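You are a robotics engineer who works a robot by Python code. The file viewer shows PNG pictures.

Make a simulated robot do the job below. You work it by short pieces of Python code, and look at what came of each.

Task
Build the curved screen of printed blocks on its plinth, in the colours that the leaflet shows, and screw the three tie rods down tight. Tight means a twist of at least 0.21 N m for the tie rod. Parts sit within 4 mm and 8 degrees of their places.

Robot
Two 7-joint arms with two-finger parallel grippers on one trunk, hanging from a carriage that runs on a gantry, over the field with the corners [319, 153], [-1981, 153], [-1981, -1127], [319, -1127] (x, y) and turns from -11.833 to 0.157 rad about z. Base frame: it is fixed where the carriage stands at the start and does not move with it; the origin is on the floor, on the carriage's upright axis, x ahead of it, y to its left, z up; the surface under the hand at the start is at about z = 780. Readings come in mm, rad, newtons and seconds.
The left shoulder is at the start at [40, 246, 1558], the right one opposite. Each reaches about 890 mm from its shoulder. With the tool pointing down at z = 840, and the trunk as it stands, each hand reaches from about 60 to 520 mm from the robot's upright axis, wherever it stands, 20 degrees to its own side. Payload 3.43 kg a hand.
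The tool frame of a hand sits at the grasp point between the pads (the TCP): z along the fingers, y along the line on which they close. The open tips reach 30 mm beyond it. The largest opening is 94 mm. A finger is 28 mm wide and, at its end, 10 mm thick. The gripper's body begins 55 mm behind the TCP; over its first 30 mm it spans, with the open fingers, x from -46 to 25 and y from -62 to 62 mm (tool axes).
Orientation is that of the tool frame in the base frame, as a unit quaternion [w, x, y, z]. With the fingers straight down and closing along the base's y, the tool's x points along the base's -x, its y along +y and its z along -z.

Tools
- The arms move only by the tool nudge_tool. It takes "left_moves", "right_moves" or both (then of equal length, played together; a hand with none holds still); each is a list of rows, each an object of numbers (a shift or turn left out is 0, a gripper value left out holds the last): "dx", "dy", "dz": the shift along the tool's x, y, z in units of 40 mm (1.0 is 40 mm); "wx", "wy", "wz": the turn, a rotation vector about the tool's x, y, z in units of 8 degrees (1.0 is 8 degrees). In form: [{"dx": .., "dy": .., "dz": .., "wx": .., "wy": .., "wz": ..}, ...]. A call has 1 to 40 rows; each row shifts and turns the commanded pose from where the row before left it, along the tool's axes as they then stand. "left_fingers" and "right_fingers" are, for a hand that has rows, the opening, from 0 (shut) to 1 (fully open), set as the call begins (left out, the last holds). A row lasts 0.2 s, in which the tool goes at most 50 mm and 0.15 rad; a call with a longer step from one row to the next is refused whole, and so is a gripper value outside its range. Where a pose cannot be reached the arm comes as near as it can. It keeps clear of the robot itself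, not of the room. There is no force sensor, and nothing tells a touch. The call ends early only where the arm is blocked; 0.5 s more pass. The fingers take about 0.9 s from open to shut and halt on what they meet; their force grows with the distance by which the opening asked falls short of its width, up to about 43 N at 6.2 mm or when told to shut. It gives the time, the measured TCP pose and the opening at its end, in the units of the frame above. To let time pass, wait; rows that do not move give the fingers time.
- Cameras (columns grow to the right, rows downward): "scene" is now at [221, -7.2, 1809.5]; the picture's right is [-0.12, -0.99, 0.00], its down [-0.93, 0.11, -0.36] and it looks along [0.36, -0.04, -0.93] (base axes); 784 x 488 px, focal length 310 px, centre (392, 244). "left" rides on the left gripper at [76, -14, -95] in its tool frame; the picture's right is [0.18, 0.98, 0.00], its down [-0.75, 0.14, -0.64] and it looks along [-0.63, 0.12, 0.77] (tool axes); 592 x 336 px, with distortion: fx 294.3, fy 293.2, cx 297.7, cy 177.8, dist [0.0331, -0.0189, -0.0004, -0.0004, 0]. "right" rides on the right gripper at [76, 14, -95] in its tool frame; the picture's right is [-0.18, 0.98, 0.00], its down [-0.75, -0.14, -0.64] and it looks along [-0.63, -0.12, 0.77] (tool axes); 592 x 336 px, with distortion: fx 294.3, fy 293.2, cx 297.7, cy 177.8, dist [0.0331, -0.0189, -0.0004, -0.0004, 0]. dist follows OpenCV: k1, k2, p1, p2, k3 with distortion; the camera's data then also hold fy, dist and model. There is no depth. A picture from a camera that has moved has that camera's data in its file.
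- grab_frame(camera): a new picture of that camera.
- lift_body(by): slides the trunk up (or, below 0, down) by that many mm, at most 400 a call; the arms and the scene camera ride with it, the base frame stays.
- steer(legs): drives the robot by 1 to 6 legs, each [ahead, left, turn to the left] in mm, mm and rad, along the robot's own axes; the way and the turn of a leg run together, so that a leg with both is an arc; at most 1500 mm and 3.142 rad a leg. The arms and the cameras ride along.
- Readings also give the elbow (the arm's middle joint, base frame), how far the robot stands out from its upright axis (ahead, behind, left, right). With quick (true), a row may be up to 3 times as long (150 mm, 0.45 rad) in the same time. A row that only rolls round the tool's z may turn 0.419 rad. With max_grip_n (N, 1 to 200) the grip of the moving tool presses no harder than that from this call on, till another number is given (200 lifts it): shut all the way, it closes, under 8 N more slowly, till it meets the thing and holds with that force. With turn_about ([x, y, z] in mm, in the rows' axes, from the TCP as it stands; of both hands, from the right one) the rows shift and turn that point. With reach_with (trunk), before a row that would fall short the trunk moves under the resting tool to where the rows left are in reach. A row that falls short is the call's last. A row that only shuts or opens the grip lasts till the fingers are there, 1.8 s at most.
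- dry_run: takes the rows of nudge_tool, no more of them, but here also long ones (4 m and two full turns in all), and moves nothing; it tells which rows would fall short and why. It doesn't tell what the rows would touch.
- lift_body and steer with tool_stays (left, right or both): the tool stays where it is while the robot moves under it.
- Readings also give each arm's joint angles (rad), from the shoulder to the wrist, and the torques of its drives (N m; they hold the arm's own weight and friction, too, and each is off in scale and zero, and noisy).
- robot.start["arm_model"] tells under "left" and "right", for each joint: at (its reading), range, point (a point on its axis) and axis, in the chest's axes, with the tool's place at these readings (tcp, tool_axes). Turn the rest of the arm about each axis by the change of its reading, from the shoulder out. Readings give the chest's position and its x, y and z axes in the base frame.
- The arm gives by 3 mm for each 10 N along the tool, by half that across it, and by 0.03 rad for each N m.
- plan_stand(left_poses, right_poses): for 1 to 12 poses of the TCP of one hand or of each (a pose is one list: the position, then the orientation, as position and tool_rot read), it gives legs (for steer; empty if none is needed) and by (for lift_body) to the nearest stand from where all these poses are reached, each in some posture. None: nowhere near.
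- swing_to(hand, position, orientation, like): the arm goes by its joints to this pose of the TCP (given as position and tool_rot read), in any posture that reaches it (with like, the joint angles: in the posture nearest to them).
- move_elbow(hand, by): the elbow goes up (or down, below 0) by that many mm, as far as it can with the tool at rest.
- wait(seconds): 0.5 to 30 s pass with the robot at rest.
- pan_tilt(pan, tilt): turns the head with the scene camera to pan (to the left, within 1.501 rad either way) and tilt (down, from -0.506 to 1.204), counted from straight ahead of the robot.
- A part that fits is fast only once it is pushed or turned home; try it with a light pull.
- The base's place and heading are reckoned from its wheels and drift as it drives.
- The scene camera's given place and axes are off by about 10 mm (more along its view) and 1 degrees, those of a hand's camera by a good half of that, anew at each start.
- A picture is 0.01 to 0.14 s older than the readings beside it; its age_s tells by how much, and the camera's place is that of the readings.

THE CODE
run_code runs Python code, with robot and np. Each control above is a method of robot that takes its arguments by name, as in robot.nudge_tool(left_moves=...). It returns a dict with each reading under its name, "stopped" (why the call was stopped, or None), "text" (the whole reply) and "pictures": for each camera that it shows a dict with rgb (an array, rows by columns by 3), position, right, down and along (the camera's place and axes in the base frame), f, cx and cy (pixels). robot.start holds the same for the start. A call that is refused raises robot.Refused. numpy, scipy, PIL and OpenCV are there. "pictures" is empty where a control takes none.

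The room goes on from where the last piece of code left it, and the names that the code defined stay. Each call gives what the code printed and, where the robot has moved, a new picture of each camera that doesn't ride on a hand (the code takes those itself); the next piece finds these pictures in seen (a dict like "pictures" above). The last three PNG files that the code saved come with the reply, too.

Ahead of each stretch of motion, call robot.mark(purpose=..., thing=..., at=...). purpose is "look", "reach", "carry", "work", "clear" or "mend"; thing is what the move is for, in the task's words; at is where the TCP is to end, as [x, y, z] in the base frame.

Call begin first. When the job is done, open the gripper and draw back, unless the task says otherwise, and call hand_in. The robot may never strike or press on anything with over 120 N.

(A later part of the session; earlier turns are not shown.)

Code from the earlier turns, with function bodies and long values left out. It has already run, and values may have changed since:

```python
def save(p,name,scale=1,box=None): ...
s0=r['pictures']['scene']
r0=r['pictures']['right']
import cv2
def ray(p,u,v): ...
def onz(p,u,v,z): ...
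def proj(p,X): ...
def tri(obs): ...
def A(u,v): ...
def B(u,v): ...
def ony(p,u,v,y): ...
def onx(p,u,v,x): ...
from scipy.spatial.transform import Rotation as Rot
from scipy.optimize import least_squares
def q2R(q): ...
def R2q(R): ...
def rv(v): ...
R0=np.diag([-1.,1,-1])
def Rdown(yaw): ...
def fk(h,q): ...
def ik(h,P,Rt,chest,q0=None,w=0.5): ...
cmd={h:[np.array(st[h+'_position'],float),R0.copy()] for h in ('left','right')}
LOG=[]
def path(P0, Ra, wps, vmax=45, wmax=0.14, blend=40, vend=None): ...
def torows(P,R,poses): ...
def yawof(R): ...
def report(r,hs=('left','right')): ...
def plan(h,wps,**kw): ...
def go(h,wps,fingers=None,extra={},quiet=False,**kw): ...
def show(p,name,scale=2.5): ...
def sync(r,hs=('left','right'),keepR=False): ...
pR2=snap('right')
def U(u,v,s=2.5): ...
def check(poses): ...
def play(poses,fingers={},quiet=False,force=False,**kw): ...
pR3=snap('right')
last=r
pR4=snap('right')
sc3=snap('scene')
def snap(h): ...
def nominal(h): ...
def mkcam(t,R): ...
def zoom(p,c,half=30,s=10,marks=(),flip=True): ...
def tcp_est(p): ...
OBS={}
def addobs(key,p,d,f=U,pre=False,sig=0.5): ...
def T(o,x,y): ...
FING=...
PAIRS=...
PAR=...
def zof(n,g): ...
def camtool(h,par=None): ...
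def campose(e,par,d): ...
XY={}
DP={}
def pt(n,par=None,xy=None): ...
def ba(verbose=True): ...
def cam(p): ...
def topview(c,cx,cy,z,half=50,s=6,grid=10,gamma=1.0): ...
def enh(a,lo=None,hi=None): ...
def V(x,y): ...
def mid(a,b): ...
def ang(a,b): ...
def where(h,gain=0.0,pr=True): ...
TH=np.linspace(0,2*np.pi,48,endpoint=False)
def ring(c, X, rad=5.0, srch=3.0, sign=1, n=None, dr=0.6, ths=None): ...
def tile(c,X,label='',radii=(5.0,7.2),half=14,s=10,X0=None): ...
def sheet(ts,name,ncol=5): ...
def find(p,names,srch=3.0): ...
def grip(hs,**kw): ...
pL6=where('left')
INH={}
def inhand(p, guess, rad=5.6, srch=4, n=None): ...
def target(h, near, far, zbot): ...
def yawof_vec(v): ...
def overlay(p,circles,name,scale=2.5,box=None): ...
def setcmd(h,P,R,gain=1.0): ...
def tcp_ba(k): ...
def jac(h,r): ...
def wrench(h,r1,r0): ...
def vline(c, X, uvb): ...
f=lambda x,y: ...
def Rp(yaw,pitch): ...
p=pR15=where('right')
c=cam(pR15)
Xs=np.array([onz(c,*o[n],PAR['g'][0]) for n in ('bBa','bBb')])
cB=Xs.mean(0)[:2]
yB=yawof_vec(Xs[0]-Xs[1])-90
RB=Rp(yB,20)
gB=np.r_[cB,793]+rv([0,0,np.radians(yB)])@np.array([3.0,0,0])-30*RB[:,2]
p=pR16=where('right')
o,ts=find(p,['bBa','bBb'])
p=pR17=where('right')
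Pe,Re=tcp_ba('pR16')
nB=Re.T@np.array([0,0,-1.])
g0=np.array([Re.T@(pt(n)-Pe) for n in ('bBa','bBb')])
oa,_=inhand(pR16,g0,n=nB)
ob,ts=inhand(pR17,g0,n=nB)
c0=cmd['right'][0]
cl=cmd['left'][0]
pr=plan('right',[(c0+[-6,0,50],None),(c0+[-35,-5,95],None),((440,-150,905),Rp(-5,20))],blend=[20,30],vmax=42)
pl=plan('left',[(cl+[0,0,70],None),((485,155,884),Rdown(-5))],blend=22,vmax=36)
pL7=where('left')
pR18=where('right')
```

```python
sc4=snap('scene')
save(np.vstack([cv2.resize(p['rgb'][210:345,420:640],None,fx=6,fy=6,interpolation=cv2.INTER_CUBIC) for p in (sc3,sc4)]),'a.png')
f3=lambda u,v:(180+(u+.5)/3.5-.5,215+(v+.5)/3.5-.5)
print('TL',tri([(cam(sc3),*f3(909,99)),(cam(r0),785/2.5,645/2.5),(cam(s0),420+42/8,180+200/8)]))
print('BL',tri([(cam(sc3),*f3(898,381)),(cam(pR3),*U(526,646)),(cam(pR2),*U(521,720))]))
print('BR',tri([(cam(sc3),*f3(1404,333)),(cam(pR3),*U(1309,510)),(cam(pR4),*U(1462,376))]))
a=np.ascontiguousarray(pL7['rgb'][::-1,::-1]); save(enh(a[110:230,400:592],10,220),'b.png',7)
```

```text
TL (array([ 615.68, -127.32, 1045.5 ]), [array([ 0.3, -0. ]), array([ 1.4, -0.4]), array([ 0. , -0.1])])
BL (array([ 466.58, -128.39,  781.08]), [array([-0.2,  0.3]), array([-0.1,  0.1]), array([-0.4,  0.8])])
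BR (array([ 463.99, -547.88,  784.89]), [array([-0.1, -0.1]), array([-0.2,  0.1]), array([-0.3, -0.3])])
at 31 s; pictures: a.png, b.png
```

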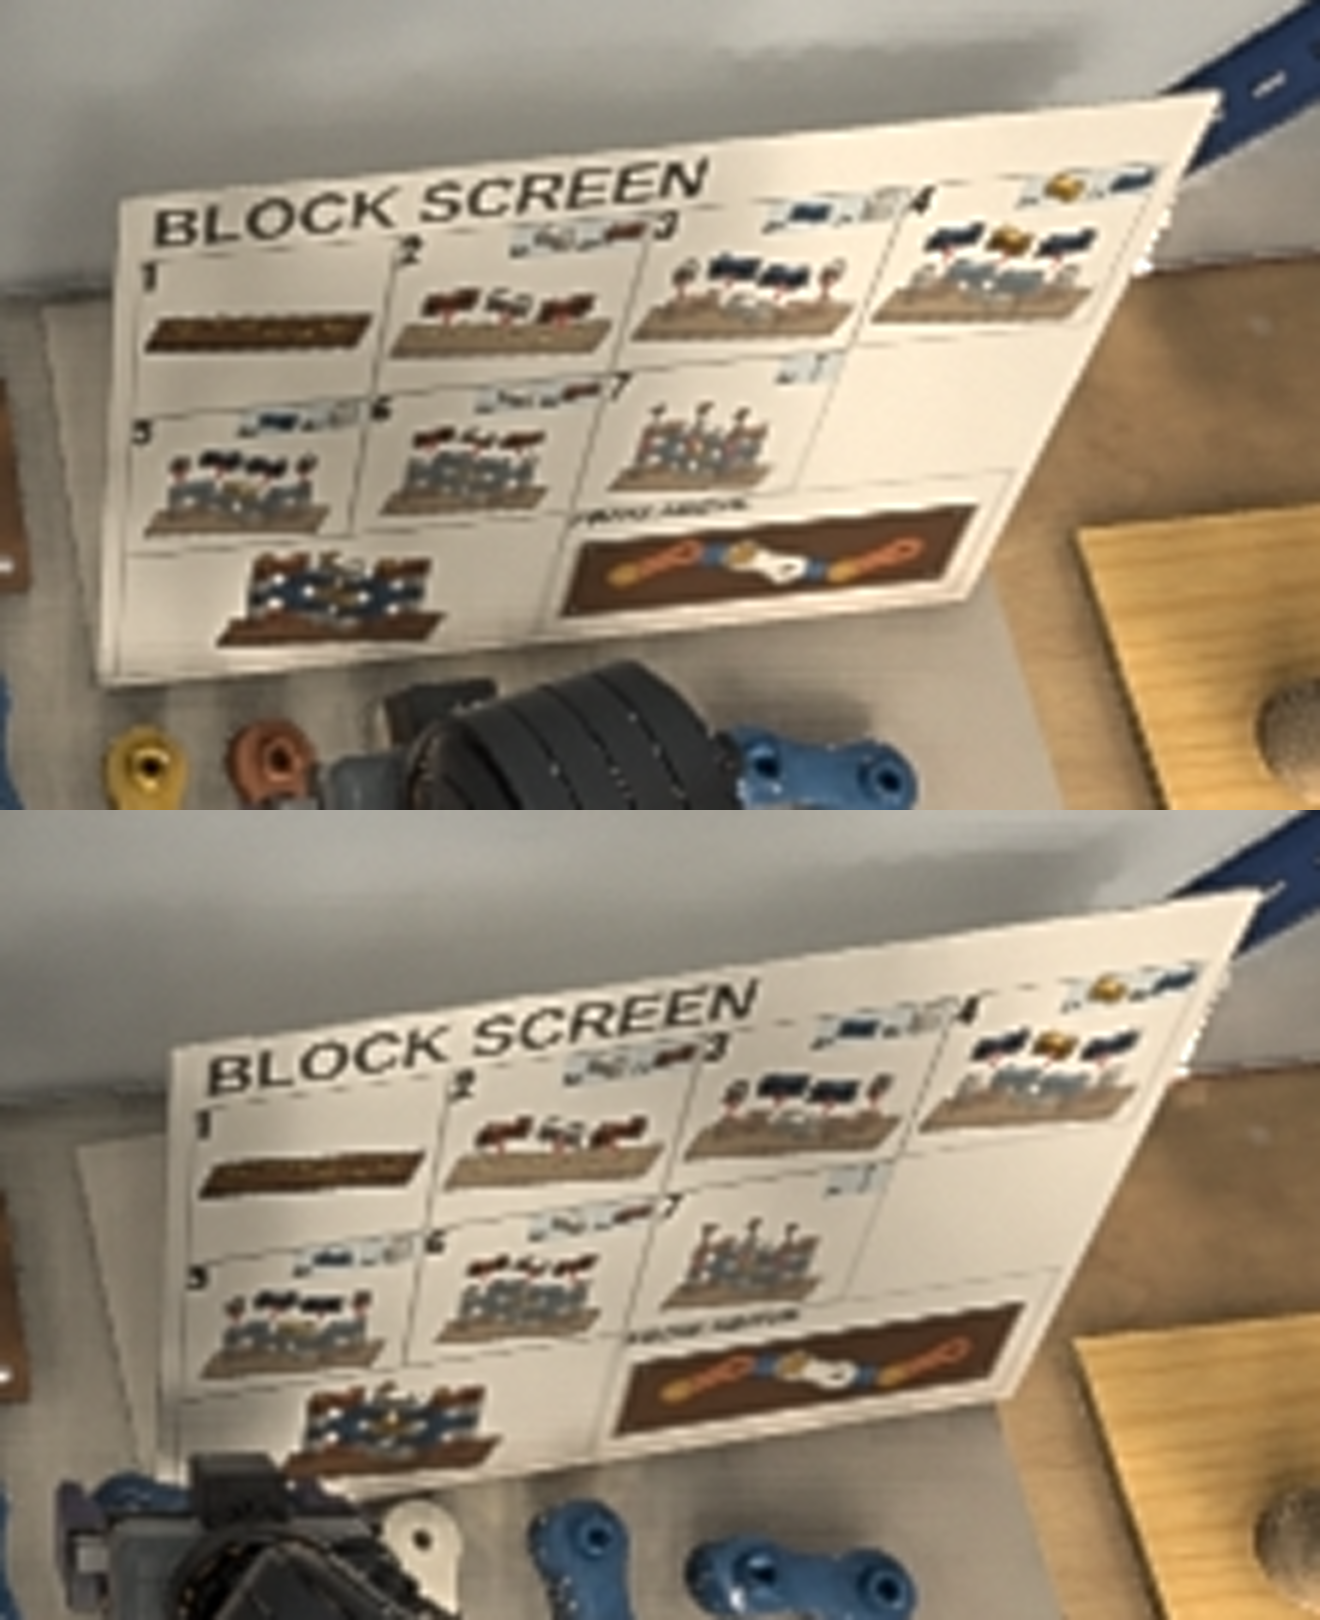

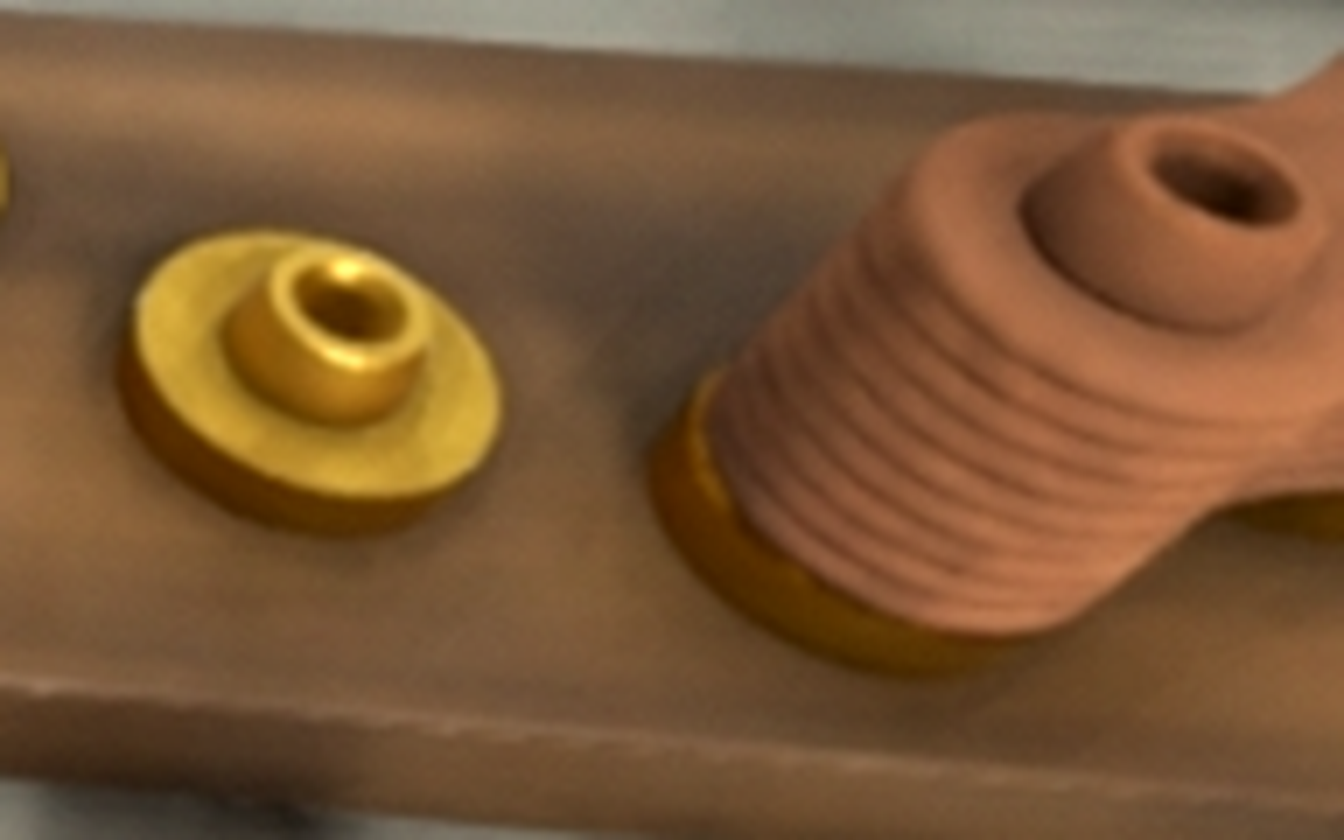

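```python
g6=lambda x,y:(420+(x+.5)/6-.5,210+((y%810)+.5)/6-.5)
old=[onz(cam(sc3),*g6(122,200),1047),onz(cam(sc3),*g6(1219,90),1047),onz(cam(sc3),*g6(965,598),783),onz(cam(sc3),*g6(45,310),783)]
new=[onz(cam(sc4),*g6(171,1050),1047),onz(cam(sc4),*g6(1262,889),1047),onz(cam(sc4),*g6(1012,1396),783),onz(cam(sc4),*g6(76,1147),783)]
print(np.array(old),np.array(new),np.array(new)-np.array(old),sep='\n')
BLn=onz(cam(pR18),*U(612,618,2),783); print('BL new',BLn)
LEAF=dict(TL=new[0],TR=new[1],BR=new[2],BL=np.r_[BLn[:2],783])
# hand model: points in the tool frame
def boxpts(x0,x1,y0,y1,z0,z1,step=7):
    g=[np.linspace(a,b,max(2,int(np.ceil((b-a)/step))+1)) for a,b in ((x0,x1),(y0,y1),(z0,z1))]
    P=np.stack(np.meshgrid(*g,indexing='ij'),-1); m=np.ones(P.shape[:3],bool); m[1:-1,1:-1,1:-1]=False; return P[m]
def cylpts(r,z0,z1,c=(0,0),step=8):
    t=np.linspace(0,2*np.pi,int(2*np.pi*r/step)+4,endpoint=False); zs=np.linspace(z0,z1,int((z1-z0)/step)+2)
    return np.array([[c[0]+r*np.cos(a),c[1]+r*np.sin(a),z] for a in t for z in zs])
def handpts(h,w):
    s=1 if h=='right' else -1; f=[]
    for sg in (1,-1):
        for (a,t,z0,z1) in ((14,10,8,30),(17,17,-55,8)):
            b=boxpts(-a,a,w/2,w/2+t,z0,z1,5); b[:,1]*=sg; f.append(b)
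    hw=max(47,w/2+15)
    return {'fingers':np.vstack(f),'body':np.vstack([boxpts(-46,25,-hw,hw,-85,-55),boxpts(-48,30,-47,47,-125,-85),cylpts(50,-235,-125,step=12)]),'camera':boxpts(55,102,14*s-22,14*s+22,-125,-78)}
def sd_box(P,lo,hi):
    q=np.abs(P-(np.array(lo)+hi)/2)-(np.array(hi)-lo)/2; return np.linalg.norm(np.maximum(q,0),axis=1)+np.minimum(q.max(1),0)
def sd_cyl(P,c,r,z0,z1):
    q=np.c_[np.linalg.norm(P[:,:2]-c,axis=1)-r,np.abs(P[:,2]-(z0+z1)/2)-(z1-z0)/2]; return np.linalg.norm(np.maximum(q,0),axis=1)+np.minimum(q.max(1),0)
def sd_block(P,a,b,z0,stud=True):
    a=np.array(a[:2]); b=np.array(b[:2]); d=np.minimum(sd_cyl(P,a,17.7,z0,z0+34),sd_cyl(P,b,17.7,z0,z0+34))
    if np.linalg.norm(a-b)>1:
        for t in (.25,.4,.6,.75): d=np.minimum(d,sd_cyl(P,a+(b-a)*t,13.3 if t in(.4,.6) else 14,z0,z0+34))
    if stud: d=np.minimum(d,np.minimum(sd_cyl(P,a,9,z0,z0+43),sd_cyl(P,b,9,z0,z0+43)))
    return d
def sd_leaf(P):
    o=LEAF['BL']; e1=LEAF['BR']-o; e1/=np.linalg.norm(e1); e2=LEAF['TL']-o; L=np.linalg.norm(e2); e2=e2-e1*(e1@e2); e2/=np.linalg.norm(e2); n=np.cross(e1,e2)
    return sd_box((P-o)@np.c_[e1,e2,n],[0,0,-3],[422,L,3])
def ZT(): return PAR['g'][0]-43.2
LOOSE={n:(n+a,n+b) for n,a,b in [('bLF','a','b'),('bLM','f','n'),('cL','f','n'),('tM','f','n'),('cM','f','n'),('bM','f','n'),('y','f','n'),('cW','f','n'),('bR','f','n'),('bRR','a','b'),('wS1','',''),('wS2','',''),('wS3','',''),('wS4','','')]}
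BUILT={'tR':('s5','s6',0)}
RODS={'rod1':(494,441),'rod2':(547,441),'rod3':(600,441)}
CH=34.0
def zseat(k): return ZT()+28.3+CH*k
def obstacles():
    ob={'wall':lambda P:666-P[:,0],'wallL':lambda P:np.where(P[:,0]<380,500,560)-P[:,1]+np.where(P[:,2]<960,np.where(P[:,0]<380,45,0),0)+np.where((P[:,0]>250)&(P[:,0]<380)&(P[:,2]>=960),45,0),'table':lambda P:P[:,2]-ZT(),'leaflet':sd_leaf,
        'plinth':lambda P:sd_box(P,[513,-103,770],[619,248,ZT()+19]),'rack':lambda P:sd_box(P,[472,422,770],[628,464,900]),'shelf':lambda P:P[:,1]+620}
    for i in range(1,7): ob['s%d'%i]=lambda P,i=i:np.minimum(sd_cyl(P,XY['s%d'%i],18.3,780,zseat(0)),sd_cyl(P,XY['s%d'%i],9,780,zseat(0)+9))
    for n,c in RODS.items(): ob[n]=lambda P,c=c:np.minimum(sd_cyl(P,np.array(c[:2]),17,(c[2] if len(c)>2 else 990)-18,(c[2] if len(c)>2 else 990)),sd_cyl(P,np.array(c[:2]),5,800,980))
    for n,(a,b) in LOOSE.items(): ob[n]=lambda P,a=a,b=b,n=n:sd_block(P,XY[a],XY[b],ZT(),n[0]!='c')
    for n,(a,b,k) in BUILT.items(): ob[n]=lambda P,a=a,b=b,k=k:sd_block(P,XY[a],XY[b],zseat(k),k<4)
    return ob
HELDP={}
def heldpts(studs,n=np.array([0,0,1.]),top=9):
    out=[]; e1=np.cross([0,1.,0],n); e1/=np.linalg.norm(e1); e2=np.cross(n,e1)
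    for s in studs:
        c=cylpts(17.7,top,top+34,step=6); out.append(np.array(s)+c@np.array([e1,e2,n]))
    return np.vstack(out)
def clearance(h,poses,w,lim=12,start=None,skip=()):
    Ps=[start or cmd[h]]+list(poses); parts=handpts(h,w)
    if h in HELDP: parts['held']=HELDP[h]
    dense=[]
    for i,((P0,Ra),(P1,Rb)) in enumerate(zip(Ps[:-1],Ps[1:])):
        v=Rot.from_matrix(Rb@Ra.T).as_rotvec(); m=int(max(np.linalg.norm(P1-P0),100*np.linalg.norm(v))/10)+1
        dense+=[(i,P0+(P1-P0)*t,rv(v*t)@Ra) for t in np.arange(1,m+1)/m]
    out=[]; ob=obstacles()
    for pn,pts in parts.items():
        W=np.vstack([pts@R.T+P for _,P,R in dense]); 
        for on,f in ob.items():
            if on in skip: continue
            d=f(W); j=d.argmin()
            if d[j]<lim: out.append((round(float(d[j]),1),pn,on,'row %d'%dense[j//len(pts)][0]))
    return sorted(out)
HELDP['right']=heldpts(INH['right'],nB); HELDP['left']=heldpts(INH['left'])
keep=dict(LEAF); LEAF.update(TL=old[0],BR=old[2],BL=np.array([466.6,-128.4,783]))
print('the retreat just made:',clearance('right',pr,89,start=(c0,RB))); LEAF.update(keep)
```

```text
[[ 615.15 -127.57 1047.  ]
 [ 616.21 -545.22 1047.  ]
 [ 465.48 -548.81  783.  ]
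 [ 654.88 -128.45  783.  ]]
[[ 597.36 -142.6  1047.  ]
 [ 618.6  -561.81 1047.  ]
 [ 468.64 -572.03  783.  ]
 [ 638.7  -141.59  783.  ]]
[[-17.79 -15.03   0.  ]
 [  2.39 -16.59   0.  ]
 [  3.16 -23.23   0.  ]
 [-16.18 -13.14   0.  ]]
BL new [ 453.18 -154.81  783.  ]
the retreat just made: [(-1.1, 'fingers', 'leaflet', 'row 6'), (0.7, 'held', 'plinth', 'row 0'), (2.8, 'held', 'leaflet', 'row 6'), (6.0, 'fingers', 'plinth', 'row 0'), (6.9, 'body', 'wall', 'row 0'), (7.6, 'held', 'table', 'row 0'), (7.8, 'held', 'wall', 'row 0'), (8.0, 'fingers', 'wall', 'row 0')]
at 31 s; pictures: none, as the robot has not moved
```

```python
CH=36.0; PAR['g'][7]=36.
def ZT(): return PAR['g'][0]-45.3
def sd_block(P,a,b,z0,stud=True):
    a=np.array(a[:2]); b=np.array(b[:2]); d=np.minimum(sd_cyl(P,a,17.7,z0,z0+36),sd_cyl(P,b,17.7,z0,z0+36))
    if np.linalg.norm(a-b)>1:
        for t in (.25,.4,.6,.75): d=np.minimum(d,sd_cyl(P,a+(b-a)*t,13.3 if t in(.4,.6) else 14,z0,z0+36))
    if stud: d=np.minimum(d,np.minimum(sd_cyl(P,a,9,z0,z0+45),sd_cyl(P,b,9,z0,z0+45)))
    return d
def heldpts(studs,n=np.array([0,0,1.]),top=9):
    out=[]; e1=np.cross([0,1.,0],n); e1/=np.linalg.norm(e1); e2=np.cross(n,e1)
    for s in studs:
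        c=cylpts(17.7,top,top+36,step=6); out.append(np.array(s)+c@np.array([e1,e2,n]))
    return np.vstack(out)
o,ts=find(pL7,['wS2','wS3','wS4','s4','bLMf','tMf','s5_1']); o['kFL']=U(479,436)
addobs('pL7',pL7,o,f=None,sig=0.6); sx=ba(False); print(PAR['left'],PAR['g'],DP['pL7'])
GZ={'left':tcp_est(pL6)[0][2],'right':tcp_est(pR17)[0][2]}
z=GZ['left']-PAR['g'][0]; oi,t2=inhand(pL7,[(27,0,z),(-27,0,z)]); print(oi); sheet(ts+t2,'b.png')
oi[:,0]+=np.array([1,-1])*(54-(oi[0,0]-oi[1,0]))/2
INH['left']=oi; HELDP['left']=heldpts(oi); HELDP['right']=heldpts(INH['right'],nB)
def target(h,near,far,k):
    o=INH[h]; cm=o.mean(0); a=o[1]-o[0]
    yaw=ang(far,near)-yawof_vec(R0@a); R=Rdown(yaw)
    P=np.r_[mid(near,far),0]-R@np.array([cm[0],cm[1],0]); P[2]=GZ[h]+28.3+CH*k
    return P,R
setcmd('left',*tcp_ba('pL7'),0.7)
P,R=target('left','s4','s3',0); print(P,yawof(R))
ps=plan('left',[(P+[0,0,42],R),(P+[0,0,20],None)],blend=20,vmax=40)
cl=clearance('left',ps,26); print(cl,check({'left':ps}))
```

```text
[ 3.18  0.48 -1.52  8.03  2.34 -9.9 ] [825.73 816.65 816.6  800.8   53.99  13.54  27.52  36.9 ] [-1.25 -0.82 -0.44 -0.46  0.31  0.2 ]
[[ 28.    -0.1   -5.39]
 [-26.3   -0.1   -5.39]]
[565.94  73.16 848.64] 61.653427453734565
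[] True
at 31 s; pictures: scene, b.png
```

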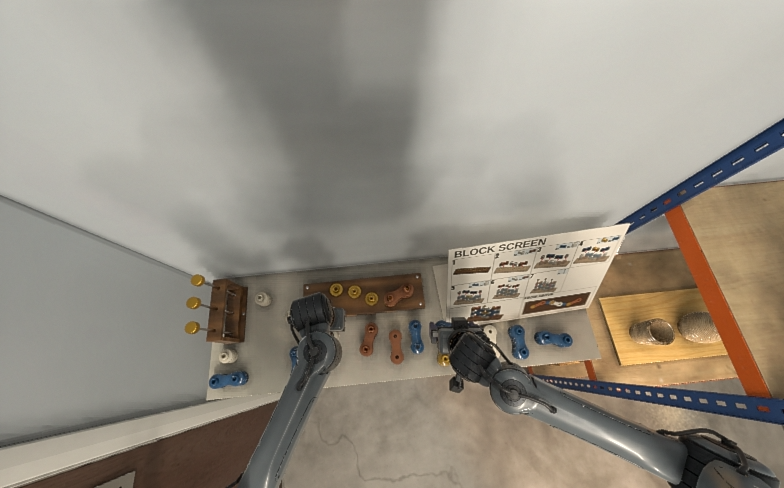

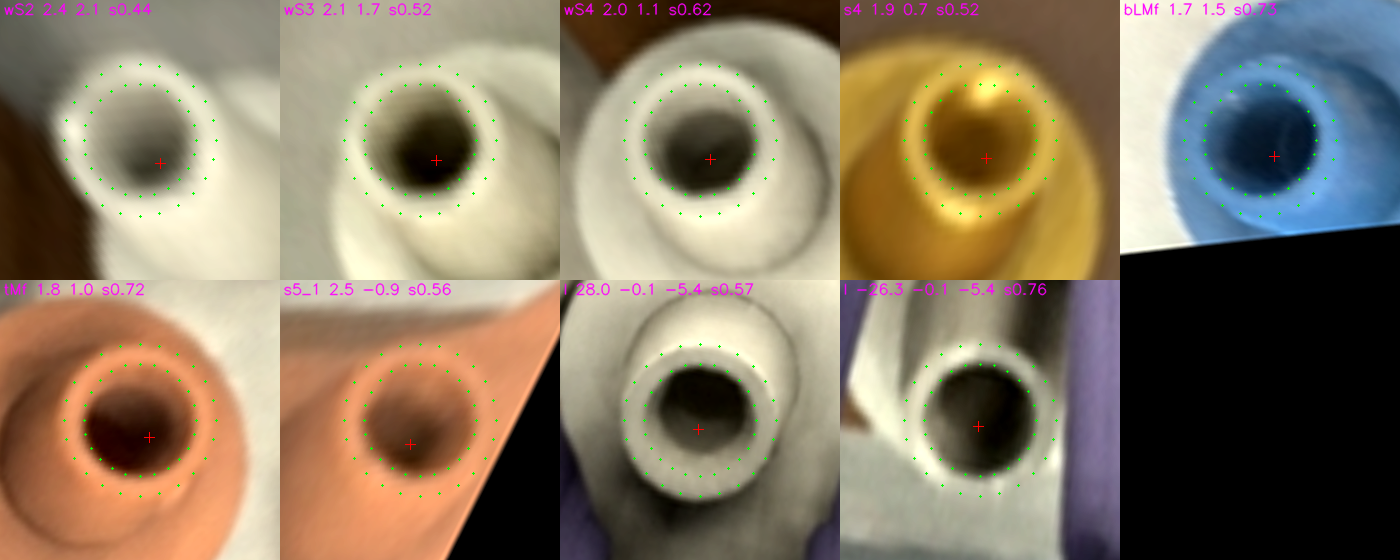

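```python
for k,e in OBS.items(): e['ep']=0 if e['pre'] else (2 if k in('pR15','pR16','pL7') else 1)
EP=2; PAR['ep0']=PAR.pop('pre'); PAR['ep1']=np.zeros(3)
def campose(e,par,d):
    p=e['p']; h=p['hand']
    if h=='scene':
        c=dict(p); Rc=rv(par['scene'][3:]/1000)@np.array([p['right'],p['down'],p['along']]).T
        c.update(position=np.array(p['position'])+par['scene'][:3],right=Rc[:,0],down=Rc[:,1],along=Rc[:,2]); return c
    P,R=e['tcp']; P=P+d[:3]; R=rv(d[3:]/1000)@R
    k='ep%d'%e.get('ep',EP)
    if k in par:
        Rz=rv([0,0,par[k][2]/1000]); P=Rz@(P-[500,0,0])+[500+par[k][0],par[k][1],0]; R=Rz@R
    t,Rc=camtool(h,par); return mkcam(P+R@t,R@Rc)
def ba(verbose=True):
    for k,e in OBS.items():
        DP.setdefault(k,np.zeros(6)); e.setdefault('ep',EP)
        for n,uv in e['pts'].items():
            if n[0]=='s': n=n[:2]
            if n not in XY: XY[n]=onz(campose(e,PAR,DP[k]),*uv,zof(n,PAR['g']))[:2]
    keys=[('P',k) for k in PAR]+[('X',k) for k in XY]+[('D',k) for k in DP]
    src={'P':PAR,'X':XY,'D':DP}
    x0=np.concatenate([src[a][k] for a,k in keys])
    def unpack(x):
        out={'P':{},'X':{},'D':{}}; i=0
        for a,k in keys: n=len(src[a][k]); out[a][k]=x[i:i+n]; i+=n
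        return out['P'],out['X'],out['D']
    def res(x,det=False):
        par,xy,dp=unpack(x); g=par['g']; rs=[]; D={}
        for k,e in OBS.items():
            c=campose(e,par,dp[k]); ns=list(e['pts'])
            X=np.array([pt(n,par,xy)+([0,0,par['kRz'][0]-PAR['kRz'][0]] if n=='kR' else 0) for n in ns])
            d=proj(c,X)-np.array([e['pts'][n] for n in ns]); D[k]=dict(zip(ns,d)); rs.append(d.ravel()/e['sig'])
            rs.append(dp[k]/np.array([.5,.5,.5,1,1,1]))
        for h,sx,y,uv in FING:
            d=proj(mkcam(*camtool(h,par)),[sx*g[5],y,g[6]])[0]-uv; rs.append(d/0.6)
        for a,b in PAIRS: rs.append([(np.linalg.norm(xy[a]-xy[b])-g[4])/0.15])
        for h in ('left','right'): rs.append(par[h]/np.array([4,4,6,8,8,8]))
        rs+= [par['scene']/np.array([10,10,15,15,15,15]),[(g[5]-14)/1,(g[6]-29.5)/1,(g[7]-36)/0.5],par['kRz']/10]+[par[k]/np.array([3,3,3]) for k in par if k[:2]=='ep']
        return D if det else np.concatenate(rs)
    s=least_squares(res,x0,loss='soft_l1',f_scale=2,max_nfev=12)
    D=res(s.x,True); par,xy,dp=unpack(s.x); PAR.update(par); XY.update(xy); DP.update(dp)
    if verbose:
        for k in PAR: print(k,PAR[k])
        for k,d in list(D.items())[-verbose if verbose>1 else 0:]:
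            a=np.array(list(d.values())); print(k,'rms %.2f'%np.sqrt((a**2).mean()),{n:v.round(1).tolist() for n,v in d.items() if np.abs(v).max()>1.2},DP.get(k,''))
        print({k:v.round(1).tolist() for k,v in XY.items() if k[0]=='s'})
import time; t=time.time(); ba(); print(time.time()-t)
z=GZ['left']-PAR['g'][0]; oi,t2=inhand(pL7,[(27,0,z),(-27,0,z)]); print(oi)
oi[:,0]+=np.array([1,-1])*(54-(oi[0,0]-oi[1,0]))/2; INH['left']=oi
setcmd('left',*tcp_ba('pL7'),1.0)
P,R=target('left','s4','s3',0); print(P,yawof(R))
robot.mark(purpose='carry',thing='white block to studs 3 and 4',at=P.tolist())
def safe(h,wps,w,minc=4,skip=(),**kw):
    ps=plan(h,wps,**kw); cl=clearance(h,ps,w,skip=skip); print(h,'clearance',cl[:5])
    if cl and cl[0][0]<minc: raise RuntimeError('too close; nothing moved')
    return ps
r=play({'left':safe('left',[(P+[0,0,42],R),(P+[0,0,19],None)],26,blend=20,vmax=40)})
p=pL8=where('left')
def vis(p,names,m=12):
    c=cam(p); out=[]
    for n in names:
        X=pt(n); uv=proj(c,X)[0]
        if (X-c['position'])@c['along']>20 and m<uv[0]<591-m and m<uv[1]<270: out.append(n)
    return out
show(p,'a.png',2); print(vis(p,[n for n in XY if n[0]!='k']+['s5_1','s6_1']))
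```

```text
left [ 2.96  0.62 -0.08  8.33  3.11 -9.02]
right [-6.09  1.32 12.3   5.75  3.79  5.5 ]
scene [ 7.88  0.31 -3.59 16.93 12.   15.37]
g [824.16 815.07 815.09 799.32  53.98  13.49  28.88  36.56]
kRz [-1.1]
ep0 [ 0.49  0.98 -1.4 ]
ep1 [ 1.74  0.96 -0.96]
pa rms 0.19 {} [-2.15  0.03 -0.49  0.15  1.42  0.4 ]
pL2 rms 0.43 {'wS4': [-1.5, -0.2]} [ 0.02  0.4   0.34  0.16 -0.05  0.41]
pL3 rms 0.24 {} [-0.04 -0.56  0.27 -0.69  0.   -0.75]
pL4 rms 0.14 {} [-0.22  0.11 -0.02  0.06  0.1  -0.3 ]
l0 rms 0.81 {'wS2': [-1.3, 0.6], 'wS4': [1.7, 0.6]} [ 1.5  -0.04  0.42  0.01 -1.57  0.36]
r0 rms 0.29 {} [ 0.95 -0.02  0.09  0.   -0.79 -0.39]
P0 rms 0.46 {'s3': [-0.3, -1.3]} [-0.75  0.05 -0.44 -0.48  0.81  0.04]
pR2 rms 0.31 {} [-0.07 -0.33  0.64  0.33 -0.18 -0.54]
pR3 rms 0.26 {} [-0.19 -0.08 -0.21 -0.01  0.15  0.47]
pR4 rms 0.26 {} [ 0.16  0.93  0.4   0.29  0.   -0.05]
sc3 rms 0.32 {'bBa': [-0.5, 1.7]} [-0.  0.  0.  0. -0. -0.]
pL5 rms 0.28 {} [-0.25 -0.76  0.06  0.02 -0.03 -0.05]
pR5 rms 0.19 {} [-0.01 -0.2  -0.32 -0.18 -0.03  0.17]
pR7 rms 0.26 {} [-0.    0.23  0.26 -0.16  0.03 -0.38]
pR8 rms 0.14 {} [ 0.12  0.11  0.1   0.11 -0.1   0.04]
pR9 rms 0.14 {} [ 0.09 -0.04  0.02  0.1  -0.11 -0.02]
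pR10 rms 0.21 {} [ 0.03  0.21 -1.19  0.15 -0.16  0.  ]
pR11 rms 0.17 {} [-0.2   0.12 -0.06 -0.03  0.14  0.23]
pR12 rms 0.20 {} [ 0.86  0.05  0.24  0.08 -0.21  0.06]
pR14 rms 0.15 {} [-0.07 -0.13 -0.07  0.06 -0.09 -0.24]
pR15 rms 0.15 {} [-0.08 -0.42  0.25 -0.31  0.03  0.05]
pR16 rms 0.17 {} [-0.18  0.64 -0.2  -0.03  0.    0.04]
pL7 rms 0.24 {} [ 0.18 -0.21 -0.45 -0.06  0.15  0.06]
{'s4': [554.3, 49.1], 's5': [542.5, -3.6], 's1': [569.1, 198.7], 's2': [591.3, 149.5], 's3': [580.0, 96.7], 's6': [564.4, -52.8]}
23.377594232559204
[[ 27.8   -0.    -3.82]
 [-26.6   -0.    -3.82]]
[567.42  73.43 848.64] 61.592593191632716
left clearance []
left pos [565.4  72.6 868.8] d [-2.02 -0.83  1.16] drot(deg) [-0.18 -0.37  0.26] yaw 61.8 w 25.1 elb [245.7, 195.9, 1117.9] q [0.068, -0.101, -0.499, 1.4, 0.674, -1.482, 0.909]
 t 34.5 chest [154.0, -0.9, 1447.6] stopped None
left est [565.59  72.13 869.52] d [-1.83 -1.31  1.88] drot [-0.21 -0.36  0.21] w 25.1
['cLf', 'tMf', 's4', 'bBb', 'wS4', 's1', 's2', 's3', 'bBa', 'bMf']
at 34 s; pictures: scene, a.png
```

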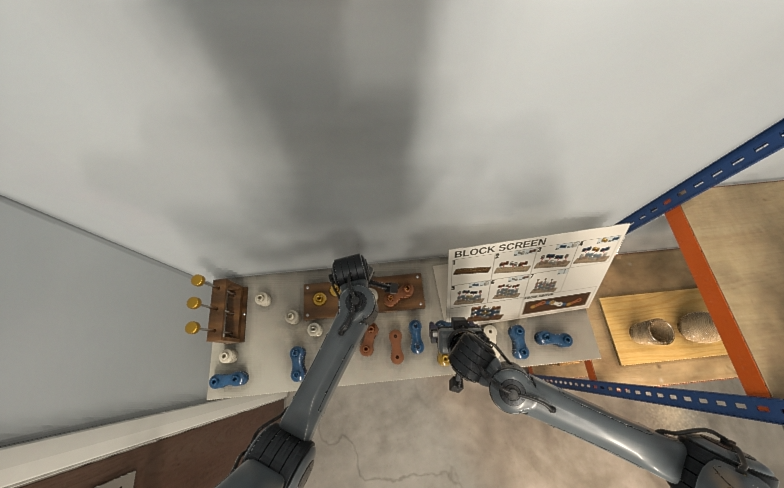

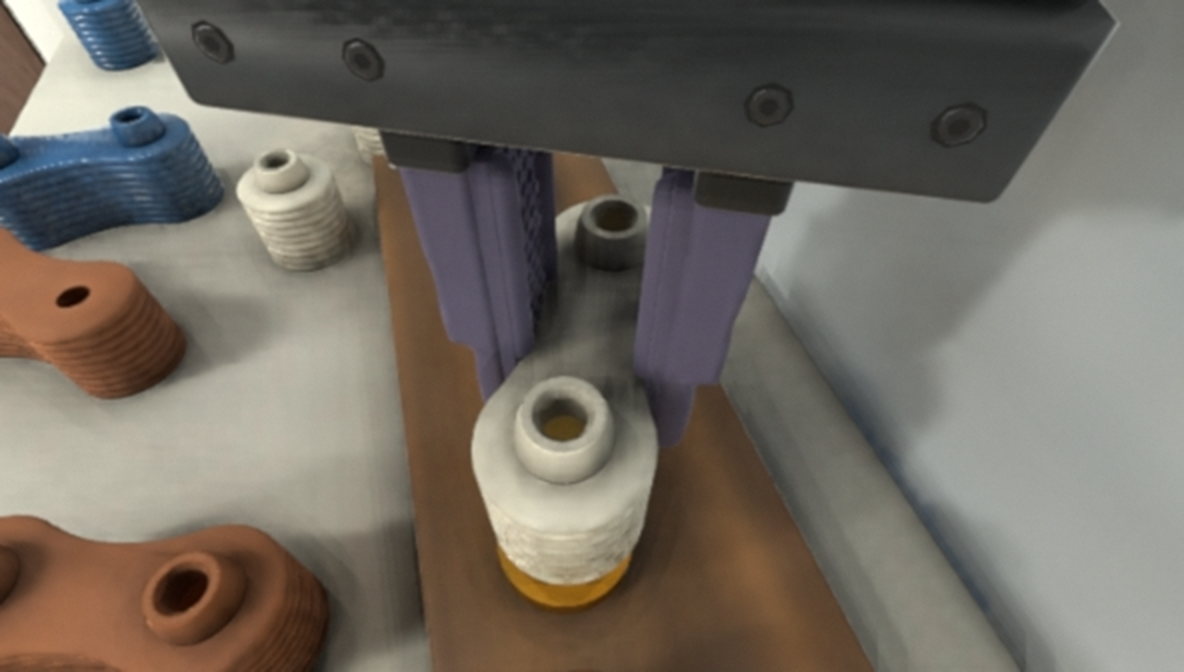

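```python
def refine(p,names,srch=3.0,name='b.png',extra=[],washer=None):
    # pose of the TCP from known studs in a hand picture
    o,ts=find(p,names,srch); e=dict(p=p,tcp=tcp_est(p)); ns=list(o); X=np.array([pt(n) for n in ns]); uv=np.array([o[n] for n in ns])
    def res(d): return np.r_[(proj(campose(e,PAR,d),X)-uv).ravel()/0.5,d/np.array([1.2,1.2,.8,1.3,1.3,1.3])]
    s=least_squares(res,np.zeros(6),loss='soft_l1',f_scale=1.5); d=s.x
    P,R=e['tcp']; P=P+d[:3]; R=rv(d[3:]/1000)@R; p['ref']=(P,R); p['found']=o
    print('refined',P,'shift',d,'res',dict(zip(ns,np.abs(res(d)[:2*len(ns)]).reshape(-1,2).max(1).round(1).__mul__(.5).tolist())),'vs cmd',P-cmd[p['hand']][0])
    if name: sheet(ts+list(extra),name,6)
    return P,R
_cam=cam
def cam(p):
    if 'ref' in p:
        P,R=p['ref']; t,Rc=camtool(p['hand']); c=mkcam(P+R@t,R@Rc); c['rgb']=p['rgb']; return c
    return _cam(p)
Pe,Re=refine(pL8,['cLf','tMf','wS4','bLMf'])
a=ang('s4','s3'); print(ring(cam(pL8),np.r_[XY['s4'],zseat(0)],18.0,2,sign=-1,ths=np.radians(np.linspace(a-55,a+55,30))),XY['s4'])
for r_,_ in LOG[-12:]: print(r_['chest position'],r_['robot x, y, heading'],r_['left_position'],r_['right_position'])
```

```text
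refined [567.43  71.7  869.  ] shift [ 1.84 -0.43 -0.53  0.07 -0.4   0.39] res {'cLf': 0.6, 'tMf': 0.2, 'wS4': 0.3, 'bLMf': 0.45} vs cmd [ 0.01 -1.73  1.35]
(array([554.38,  49.44, 807.16]), np.float64(0.7437445741391167)) [554.28  49.14]
[154.2, 0.5, 1446.5] [158.0, 1.1, 0.008] [467.8, 342.0, 820.2] [551.9, -29.9, 854.3]
[154.0, 0.2, 1447.2] [157.8, 1.0, 0.008] [467.8, 341.9, 820.2] [552.8, -29.8, 849.0]
[154.1, 0.4, 1446.7] [157.9, 1.1, 0.008] [467.8, 342.0, 820.2] [551.2, -28.6, 849.0]
[154.0, 0.4, 1446.8] [157.9, 1.1, 0.008] [467.7, 342.0, 820.2] [553.5, -29.9, 850.0]
[153.8, -0.3, 1447.3] [157.8, 1.0, 0.008] [467.7, 341.7, 820.2] [553.6, -29.7, 849.9]
[153.0, -0.4, 1446.5] [158.1, 1.1, 0.008] [467.6, 341.8, 820.2] [552.3, -29.7, 849.8]
[154.4, 0.0, 1447.7] [157.9, 1.1, 0.008] [467.6, 341.9, 820.2] [551.0, -30.2, 850.6]
[155.1, 0.8, 1446.9] [157.9, 1.1, 0.008] [467.7, 342.1, 820.2] [617.3, 44.3, 865.1]
[155.1, 0.8, 1446.9] [157.9, 1.1, 0.008] [467.7, 342.2, 820.2] [632.9, 46.0, 821.5]
[155.1, 0.8, 1446.9] [157.9, 1.1, 0.008] [468.5, 342.9, 821.7] [633.8, 46.0, 821.9]
[155.1, 0.8, 1447.0] [157.9, 1.1, 0.008] [484.8, 154.1, 882.3] [437.5, -151.5, 905.4]
[154.0, -0.9, 1447.6] [157.9, 1.1, 0.008] [565.4, 72.6, 868.8] [437.1, -151.2, 905.1]
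at 34 s; pictures: b.png
```

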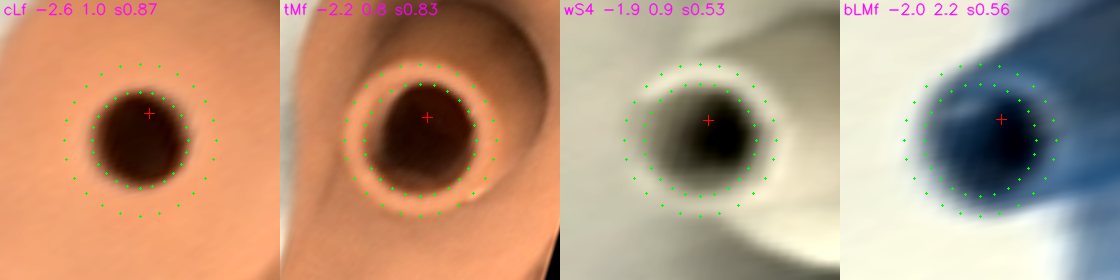

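```python
setcmd('left',Pe,Re,0.9)
P,R=target('left','s4','s3',0)
def lower(h,P,R,press=3.5):
    r=play({h:[(P+[0,0,12],R),(P+[0,0,6],R),(P+[0,0,1],R),(P+[0,0,-press],R)]},quiet=True); p=snap(h); Pe=tcp_est(p)[0]
    print(h,'seat: est-target',Pe-P); return p
pL9=lower('left',P,R)
oi,t2=inhand(pL9,INH['left']); print(oi-INH['left'])
Pe,Re=refine(pL9,['cLf','tMf','wS4'],extra=t2); print(Pe-P)
```

```text
left seat: est-target [-1.33 -0.01 -0.13]
[[-0.3  0.6  0. ]
 [-0.3 -0.1  0. ]]
refined [567.76  73.69 848.61] shift [ 1.67  0.27  0.1   0.54 -0.06  0.13] res {'cLf': 0.4, 'tMf': 0.25, 'wS4': 0.7} vs cmd [0.34 0.26 3.47]
[ 0.34  0.26 -0.03]
at 36 s; pictures: scene, b.png
```

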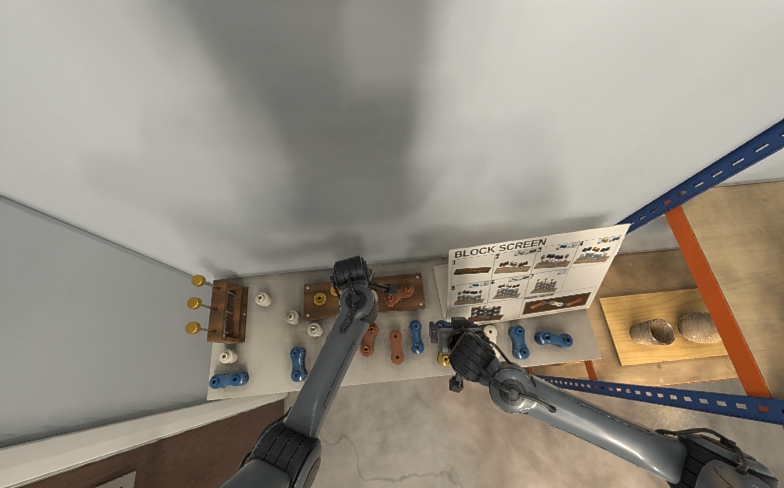

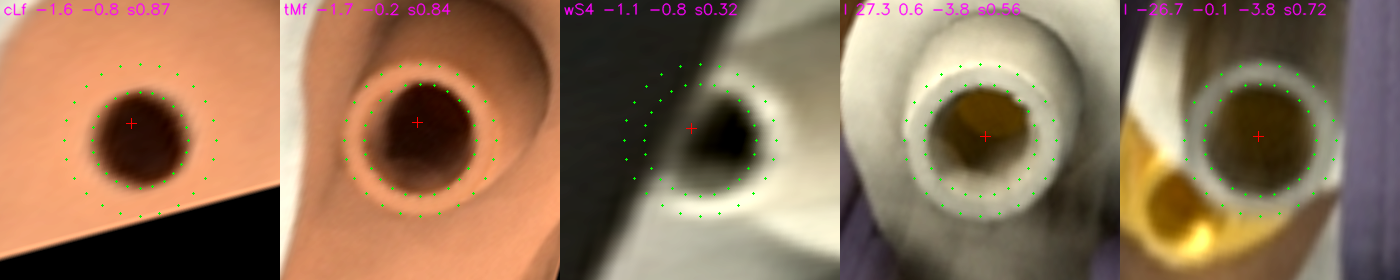

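```python
def candidates():
    ns=[]
    for n,(a,b) in LOOSE.items(): ns+=list({a,b})
    top={i:0 for i in range(1,7)}
    for n,(a,b,k) in BUILT.items():
        for s in (a,b): top[int(s[1])]=max(top[int(s[1])],k+1)
    for i,k in top.items(): ns.append('s%d'%i if k==0 else 's%d_%d'%(i,k))
    return ns
def zof(n,g):
    if n[0]=='s':
        if len(n)==2: return g[2]
        k=int(n[3:]); return g[0]+28.3+CH*(k-1)-(9 if k==5 else 0)
    if n=='kR': return g[3]-10+PAR.get('kRz',[0])[0]
    return g[1] if n[0]=='c' else g[3] if n[0]=='k' else g[0]
def visible(p,w=None,maxd=330):
    h=p['hand']; c=cam(p); P,R=tcp_est(p); w=last[h+'_width'] if w is None else w; ob=obstacles(); out=[]; C=np.array(c['position'])
    for n in candidates():
        X=pt(n); ring_=X+7.0*np.stack([np.cos(TH[::6]),np.sin(TH[::6]),0*TH[::6]],1)
        if (X-C)@c['along']<30 or np.linalg.norm(X-C)>maxd or (C[2]-X[2])/np.linalg.norm(X-C)<0.38: continue
        uv=proj(c,ring_)
        if uv.min()<2 or uv[:,0].max()>589 or uv[:,1].max()>333: continue
        t=np.linspace(0.02,0.97,90)[:,None,None]; W=(ring_[None]+[0,0,1.]+(C-ring_)[None]*t).reshape(-1,3); Tt=(W-P)@R
        d=min(sd_box(Tt,[-46,-47,-125],[25,47,-55]).min(),*[sd_box(Tt*[1,s,1],[-a,w/2-1,z0],[a,w/2+th,z1]).min() for s in(1,-1) for a,th,z0,z1 in((14,10,8,29),(17,17,-55,8))])
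        if h in HELDP:
            from scipy.spatial import cKDTree
            hp=HELDP[h]; m=np.all((Tt>hp.min(0)-[0,0,9])&(Tt<hp.max(0)),1)
            if m.any(): d=-1
        if d<0: continue
        if min(f(W).min() for k,f in ob.items() if k not in('wall','wallL','shelf','table'))<-0.5: continue
        out.append(n)
    return out
def release(h,w,up=3.0,name=None):
    P,R=cmd[h]; P1=P+[0,0,up]; HELDP.pop(h,None)
    r=play({h:[(P1,R),(P1,R)]},{h:w},quiet=True,force=True)
    if r[h+'_width']<w-3: r=play({h:[(P1,R)]},quiet=True,force=True)
    print(h,'open',r[h+'_width']); return r
def graspose(n,flip=False,z=820.5):
    a,b=LOOSE[n]; return np.r_[mid(a,b),z],Rdown(ang(b,a) if flip else ang(a,b))
robot.mark(purpose='clear',thing='white block',at=(cmd['left'][0]+[0,0,50]).tolist())
release('left',46); BUILT['wL']=('s3','s4',0)
g,Rg=graspose('tM'); c0=cmd['left'][0]
robot.mark(purpose='reach',thing='second terracotta block',at=g.tolist())
r=play({'left':safe('left',[(c0+[0,0,62],None),(g+[0,0,75],Rg),(g,None)],46,blend=[22,30],vmax=40)})
p=pL10=snap('left'); print(visible(p)); Pe,Re=refine(p,visible(p)); show(p,'a.png',1.5)
```

```text
left open 46.2
left clearance [(7.4, 'fingers', 'tM', 'row 13'), (8.3, 'fingers', 'wL', 'row 0'), (11.6, 'fingers', 'table', 'row 13')]
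left pos [441.7  66.8 820.1] d [-1.93  1.25 -0.4 ] drot(deg) [ 0.34 -0.06 -0.24] yaw -19.6 w 46.2 elb [156.4, 262.4, 1111.9] q [-0.188, 0.106, -0.628, 1.593, 0.155, -1.379, 0.138]
 t 39.5 chest [154.1, -0.9, 1447.6] stopped None
['tMn', 'tMf', 'cMf', 'cMn', 'bMf']
refined [442.31  68.06 820.49] shift [ 1.51  1.66 -0.23 -0.35 -0.83 -0.39] res {'tMn': 0.6, 'tMf': 0.2, 'cMf': 0.5, 'cMn': 1.5, 'bMf': 0.5} vs cmd [-1.32  2.51 -0.01]
at 40 s; pictures: scene, b.png, a.png
```

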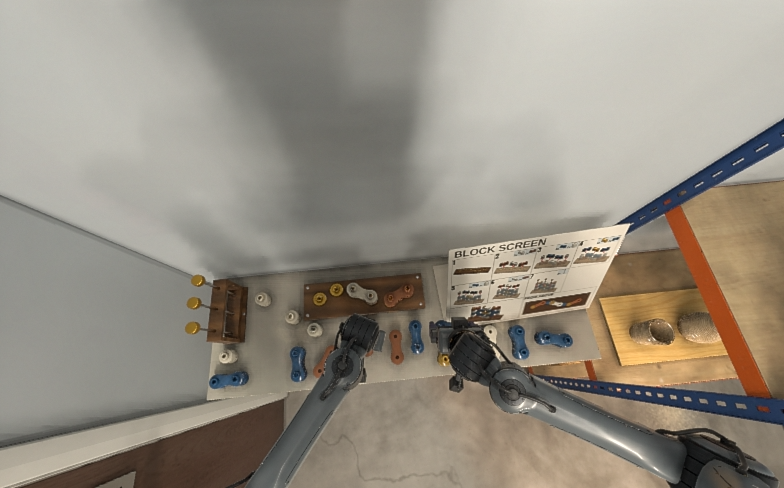

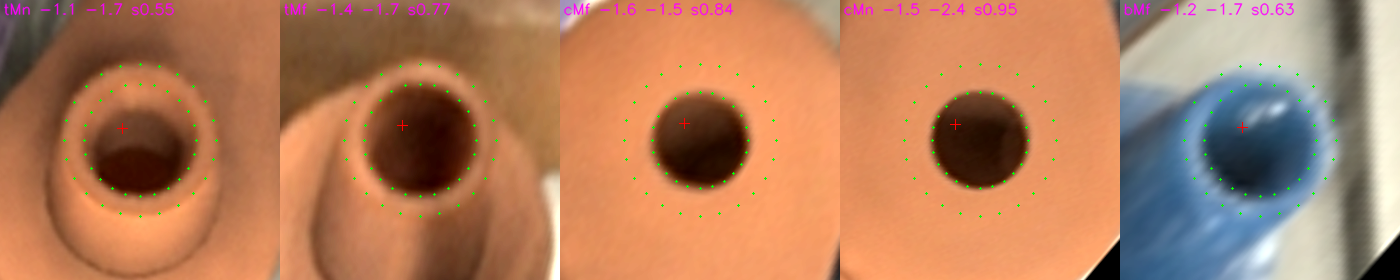

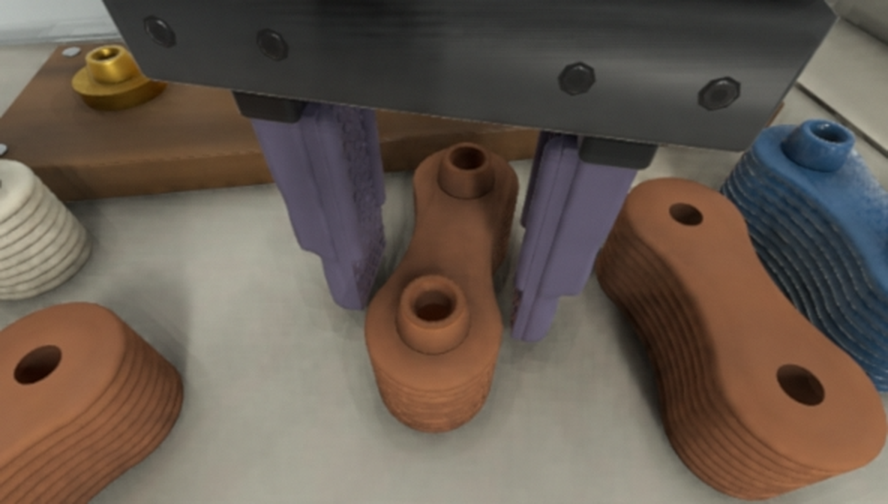

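```python
addobs('pL8',pL8,pL8['found'],f=None,sig=0.6); addobs('pL10',pL10,pL10['found'],f=None,sig=0.6)
for e in OBS.values():
    if e.get('ep')==1: e['ep']=2
PAR.pop('ep1')
import inspect
POSE_SIG=np.array([.9,.9,.6,1.2,1.2,1.2])
def ba(verbose=True):
    for k,e in OBS.items():
        DP.setdefault(k,np.zeros(6)); e.setdefault('ep',EP)
    keys=[('P',k) for k in PAR]+[('X',k) for k in XY]+[('D',k) for k in DP]
    src={'P':PAR,'X':XY,'D':DP}
    x0=np.concatenate([src[a][k] for a,k in keys])
    def unpack(x):
        out={'P':{},'X':{},'D':{}}; i=0
        for a,k in keys: n=len(src[a][k]); out[a][k]=x[i:i+n]; i+=n
        return out['P'],out['X'],out['D']
    def res(x,det=False):
        par,xy,dp=unpack(x); g=par['g']; rs=[]; D={}
        for k,e in OBS.items():
            c=campose(e,par,dp[k]); ns=list(e['pts'])
            X=np.array([pt(n,par,xy)+([0,0,par['kRz'][0]-PAR['kRz'][0]] if n=='kR' else 0) for n in ns])
            d=proj(c,X)-np.array([e['pts'][n] for n in ns]); D[k]=dict(zip(ns,d)); rs.append(d.ravel()/e['sig'])
            rs.append(dp[k]/POSE_SIG)
        for h,sx,y,uv in FING:
            d=proj(mkcam(*camtool(h,par)),[sx*g[5],y,g[6]])[0]-uv; rs.append(d/0.6)
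        for a,b in PAIRS: rs.append([(np.linalg.norm(xy[a]-xy[b])-g[4])/0.15])
        for h in ('left','right'): rs.append(par[h]/np.array([4,4,6,8,8,8]))
        rs+= [par['scene']/np.array([10,10,15,15,15,15]),[(g[5]-14)/1,(g[6]-29.5)/1,(g[7]-36)/0.5],par['kRz']/10]+[par[k]/np.array([3,3,3]) for k in par if k[:2]=='ep']
        return D if det else np.concatenate(rs)
    s=least_squares(res,x0,loss='soft_l1',f_scale=2,max_nfev=10)
    D=res(s.x,True); par,xy,dp=unpack(s.x); PAR.update(par); XY.update(xy); DP.update(dp)
    if verbose:
        for k in PAR: print(k,PAR[k])
        for k,d in list(D.items())[-verbose if verbose>1 else 0:]:
            a=np.array(list(d.values())); print(k,'rms %.2f'%np.sqrt((a**2).mean()),{n:v.round(1).tolist() for n,v in d.items() if np.abs(v).max()>1.2},DP.get(k,''))
        print({k:v.round(1).tolist() for k,v in XY.items() if k[0]=='s'})
ba(6)
def close(h,n,g,Rg,Pe,Re,gain=0.8):
    setcmd(h,Pe,Re,gain)
    r=play({h:[(g,Rg)]},{h:0},quiet=True,force=True)
    w=r[h+'_width']
    if w>(38 if n[:2]=='wS' else 29): r=grip([h],quiet=True)
    p=snap(h); a,b=LOOSE.pop(n); GZ[h]=0.5*(tcp_est(p)[0][2]+cmd[h][0][2]-(cmd[h][0][2]-g[2]))
    print(h,'gripped',n,'width',r[h+'_width'],'z',GZ[h],tcp_est(p)[0]-g); return p
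def measure(p,n):
    h=p['hand']; cap=n[0]=='c'; z=GZ[h]-PAR['g'][1 if cap else 0]
    if n[:2]=='wS': oi,ts=inhand(p,[(0,0,z)])
    else:
        oi,ts=inhand(p,[(27,0,z),(-27,0,z)],rad=4.8 if cap else 5.6); L=oi[0,0]-oi[1,0]
        e=54-L; oi[0,0]+=0.65*e; oi[1,0]-=0.35*e
    INH[h]=oi; HELDP[h]=heldpts(oi,top=0 if cap else 9); print(' in hand',oi.tolist() if n[:2]=='wS' else (oi.round(1).tolist(),'L %.1f'%L)); return ts
g,Rg=graspose('tM')
p=close('left','tM',g,Rg,*tcp_ba('pL10')); ts=measure(p,'tM')
P,R=target('left','s1','s2',0); c0=cmd['left'][0]; print(P,yawof(R))
robot.mark(purpose='carry',thing='terracotta block to studs 1 and 2',at=P.tolist())
r=play({'left':safe('left',[(c0+[0,0,72],None),(P+[0,0,45],R),(P+[0,0,19],None)],26,skip=('table',),blend=[22,20],vmax=40)})
p=pL11=snap('left'); ts+=measure(p,'tM'); v=visible(p); print(v); Pe,Re=refine(p,v,extra=ts); show(p,'a.png',1.5)
a=ang('s1','s2'); print(ring(cam(p),np.r_[XY['s1'],zseat(0)],18.0,2,sign=-1,ths=np.radians(np.linspace(a-55,a+55,30))),XY['s1'])
```

```text
left [  3.11   0.59  -0.5    8.55   2.32 -10.07]
right [-5.96  1.32 11.64  5.54  3.52  5.77]
scene [ 4.96 -0.07 -2.85 16.3  10.46 16.26]
g [824.77 815.64 815.67 799.89  53.99  13.52  28.39  36.  ]
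kRz [-1.1]
ep0 [-0.93  0.02 -0.49]
pR14 rms 0.14 {} [ 0.22  0.05 -0.01  0.11 -0.18 -0.28]
pR15 rms 0.20 {} [-0.91 -1.03  0.19 -0.48  0.11  0.1 ]
pR16 rms 0.18 {} [-1.04  0.11 -0.25 -0.06  0.    0.01]
pL7 rms 0.23 {} [-1.39 -1.01 -0.21 -0.61  0.22  0.25]
pL8 rms 0.27 {} [ 0.26 -1.03 -0.43 -0.12 -0.29  0.5 ]
pL10 rms 0.17 {} [-0.17  0.76  0.04 -0.01 -0.11 -0.07]
{'s4': [552.9, 48.5], 's5': [541.1, -4.2], 's1': [567.5, 198.0], 's2': [589.8, 148.8], 's3': [578.6, 96.0], 's6': [563.1, -53.4]}
left gripped tM width 25.2 z 820.790169375319 [ 0.21 -0.23  0.58]
 in hand ([[26.9, -0.0, -4.0], [-27.1, 0.1, -4.0]], 'L 53.8')
[578.59 173.44 849.09] -65.72800911893279
left clearance [(7.1, 'held', 'wL', 'row 6')]
left pos [579.  173.9 867.2] d [ 0.41  0.46 -0.89] drot(deg) [-0.13  0.22  0.48] yaw -65.3 w 24.1 elb [227.5, 247.8, 1112.5] q [0.024, 0.014, -0.143, 1.489, -0.325, -1.511, -0.675]
 t 43.0 chest [154.2, -1.0, 1447.6] stopped None
 in hand ([[26.6, -0.0, -4.0], [-27.4, -0.4, -4.0]], 'L 53.5')
[]
Traceback (most recent call last):
  File "code42", line 58, in <module>
    p=pL11=snap('left'); ts+=measure(p,'tM'); v=visible(p); print(v); Pe,Re=refine(p,v,extra=ts); show(p,'a.png',1.5)
                                                                            ~~~~~~^^^^^^^^^^^^^^
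  File "code39", line 6, in refine
    s=least_squares(res,np.zeros(6),loss='soft_l1',f_scale=1.5); d=s.x
  File "code39", line 5, in res
    def res(d): return np.r_[(proj(campose(e,PAR,d),X)-uv).ravel()/0.5,d/np.array([1.2,1.2,.8,1.3,1.3,1.3])]
                              ~~~~^^^^^^^^^^^^^^^^^^^^
  File "code2", line 15, in proj
    X=np.atleast_2d(np.array(X,float))-np.array(p['position'])
      ~~~~~~~~~~~~~~~~~~~~~~~~~~~~~~~~^~~~~~~~~~~~~~~~~~~~~~~~
ValueError: operands could not be broadcast together with shapes (1,0) (3,)
at 43 s; pictures: scene
```

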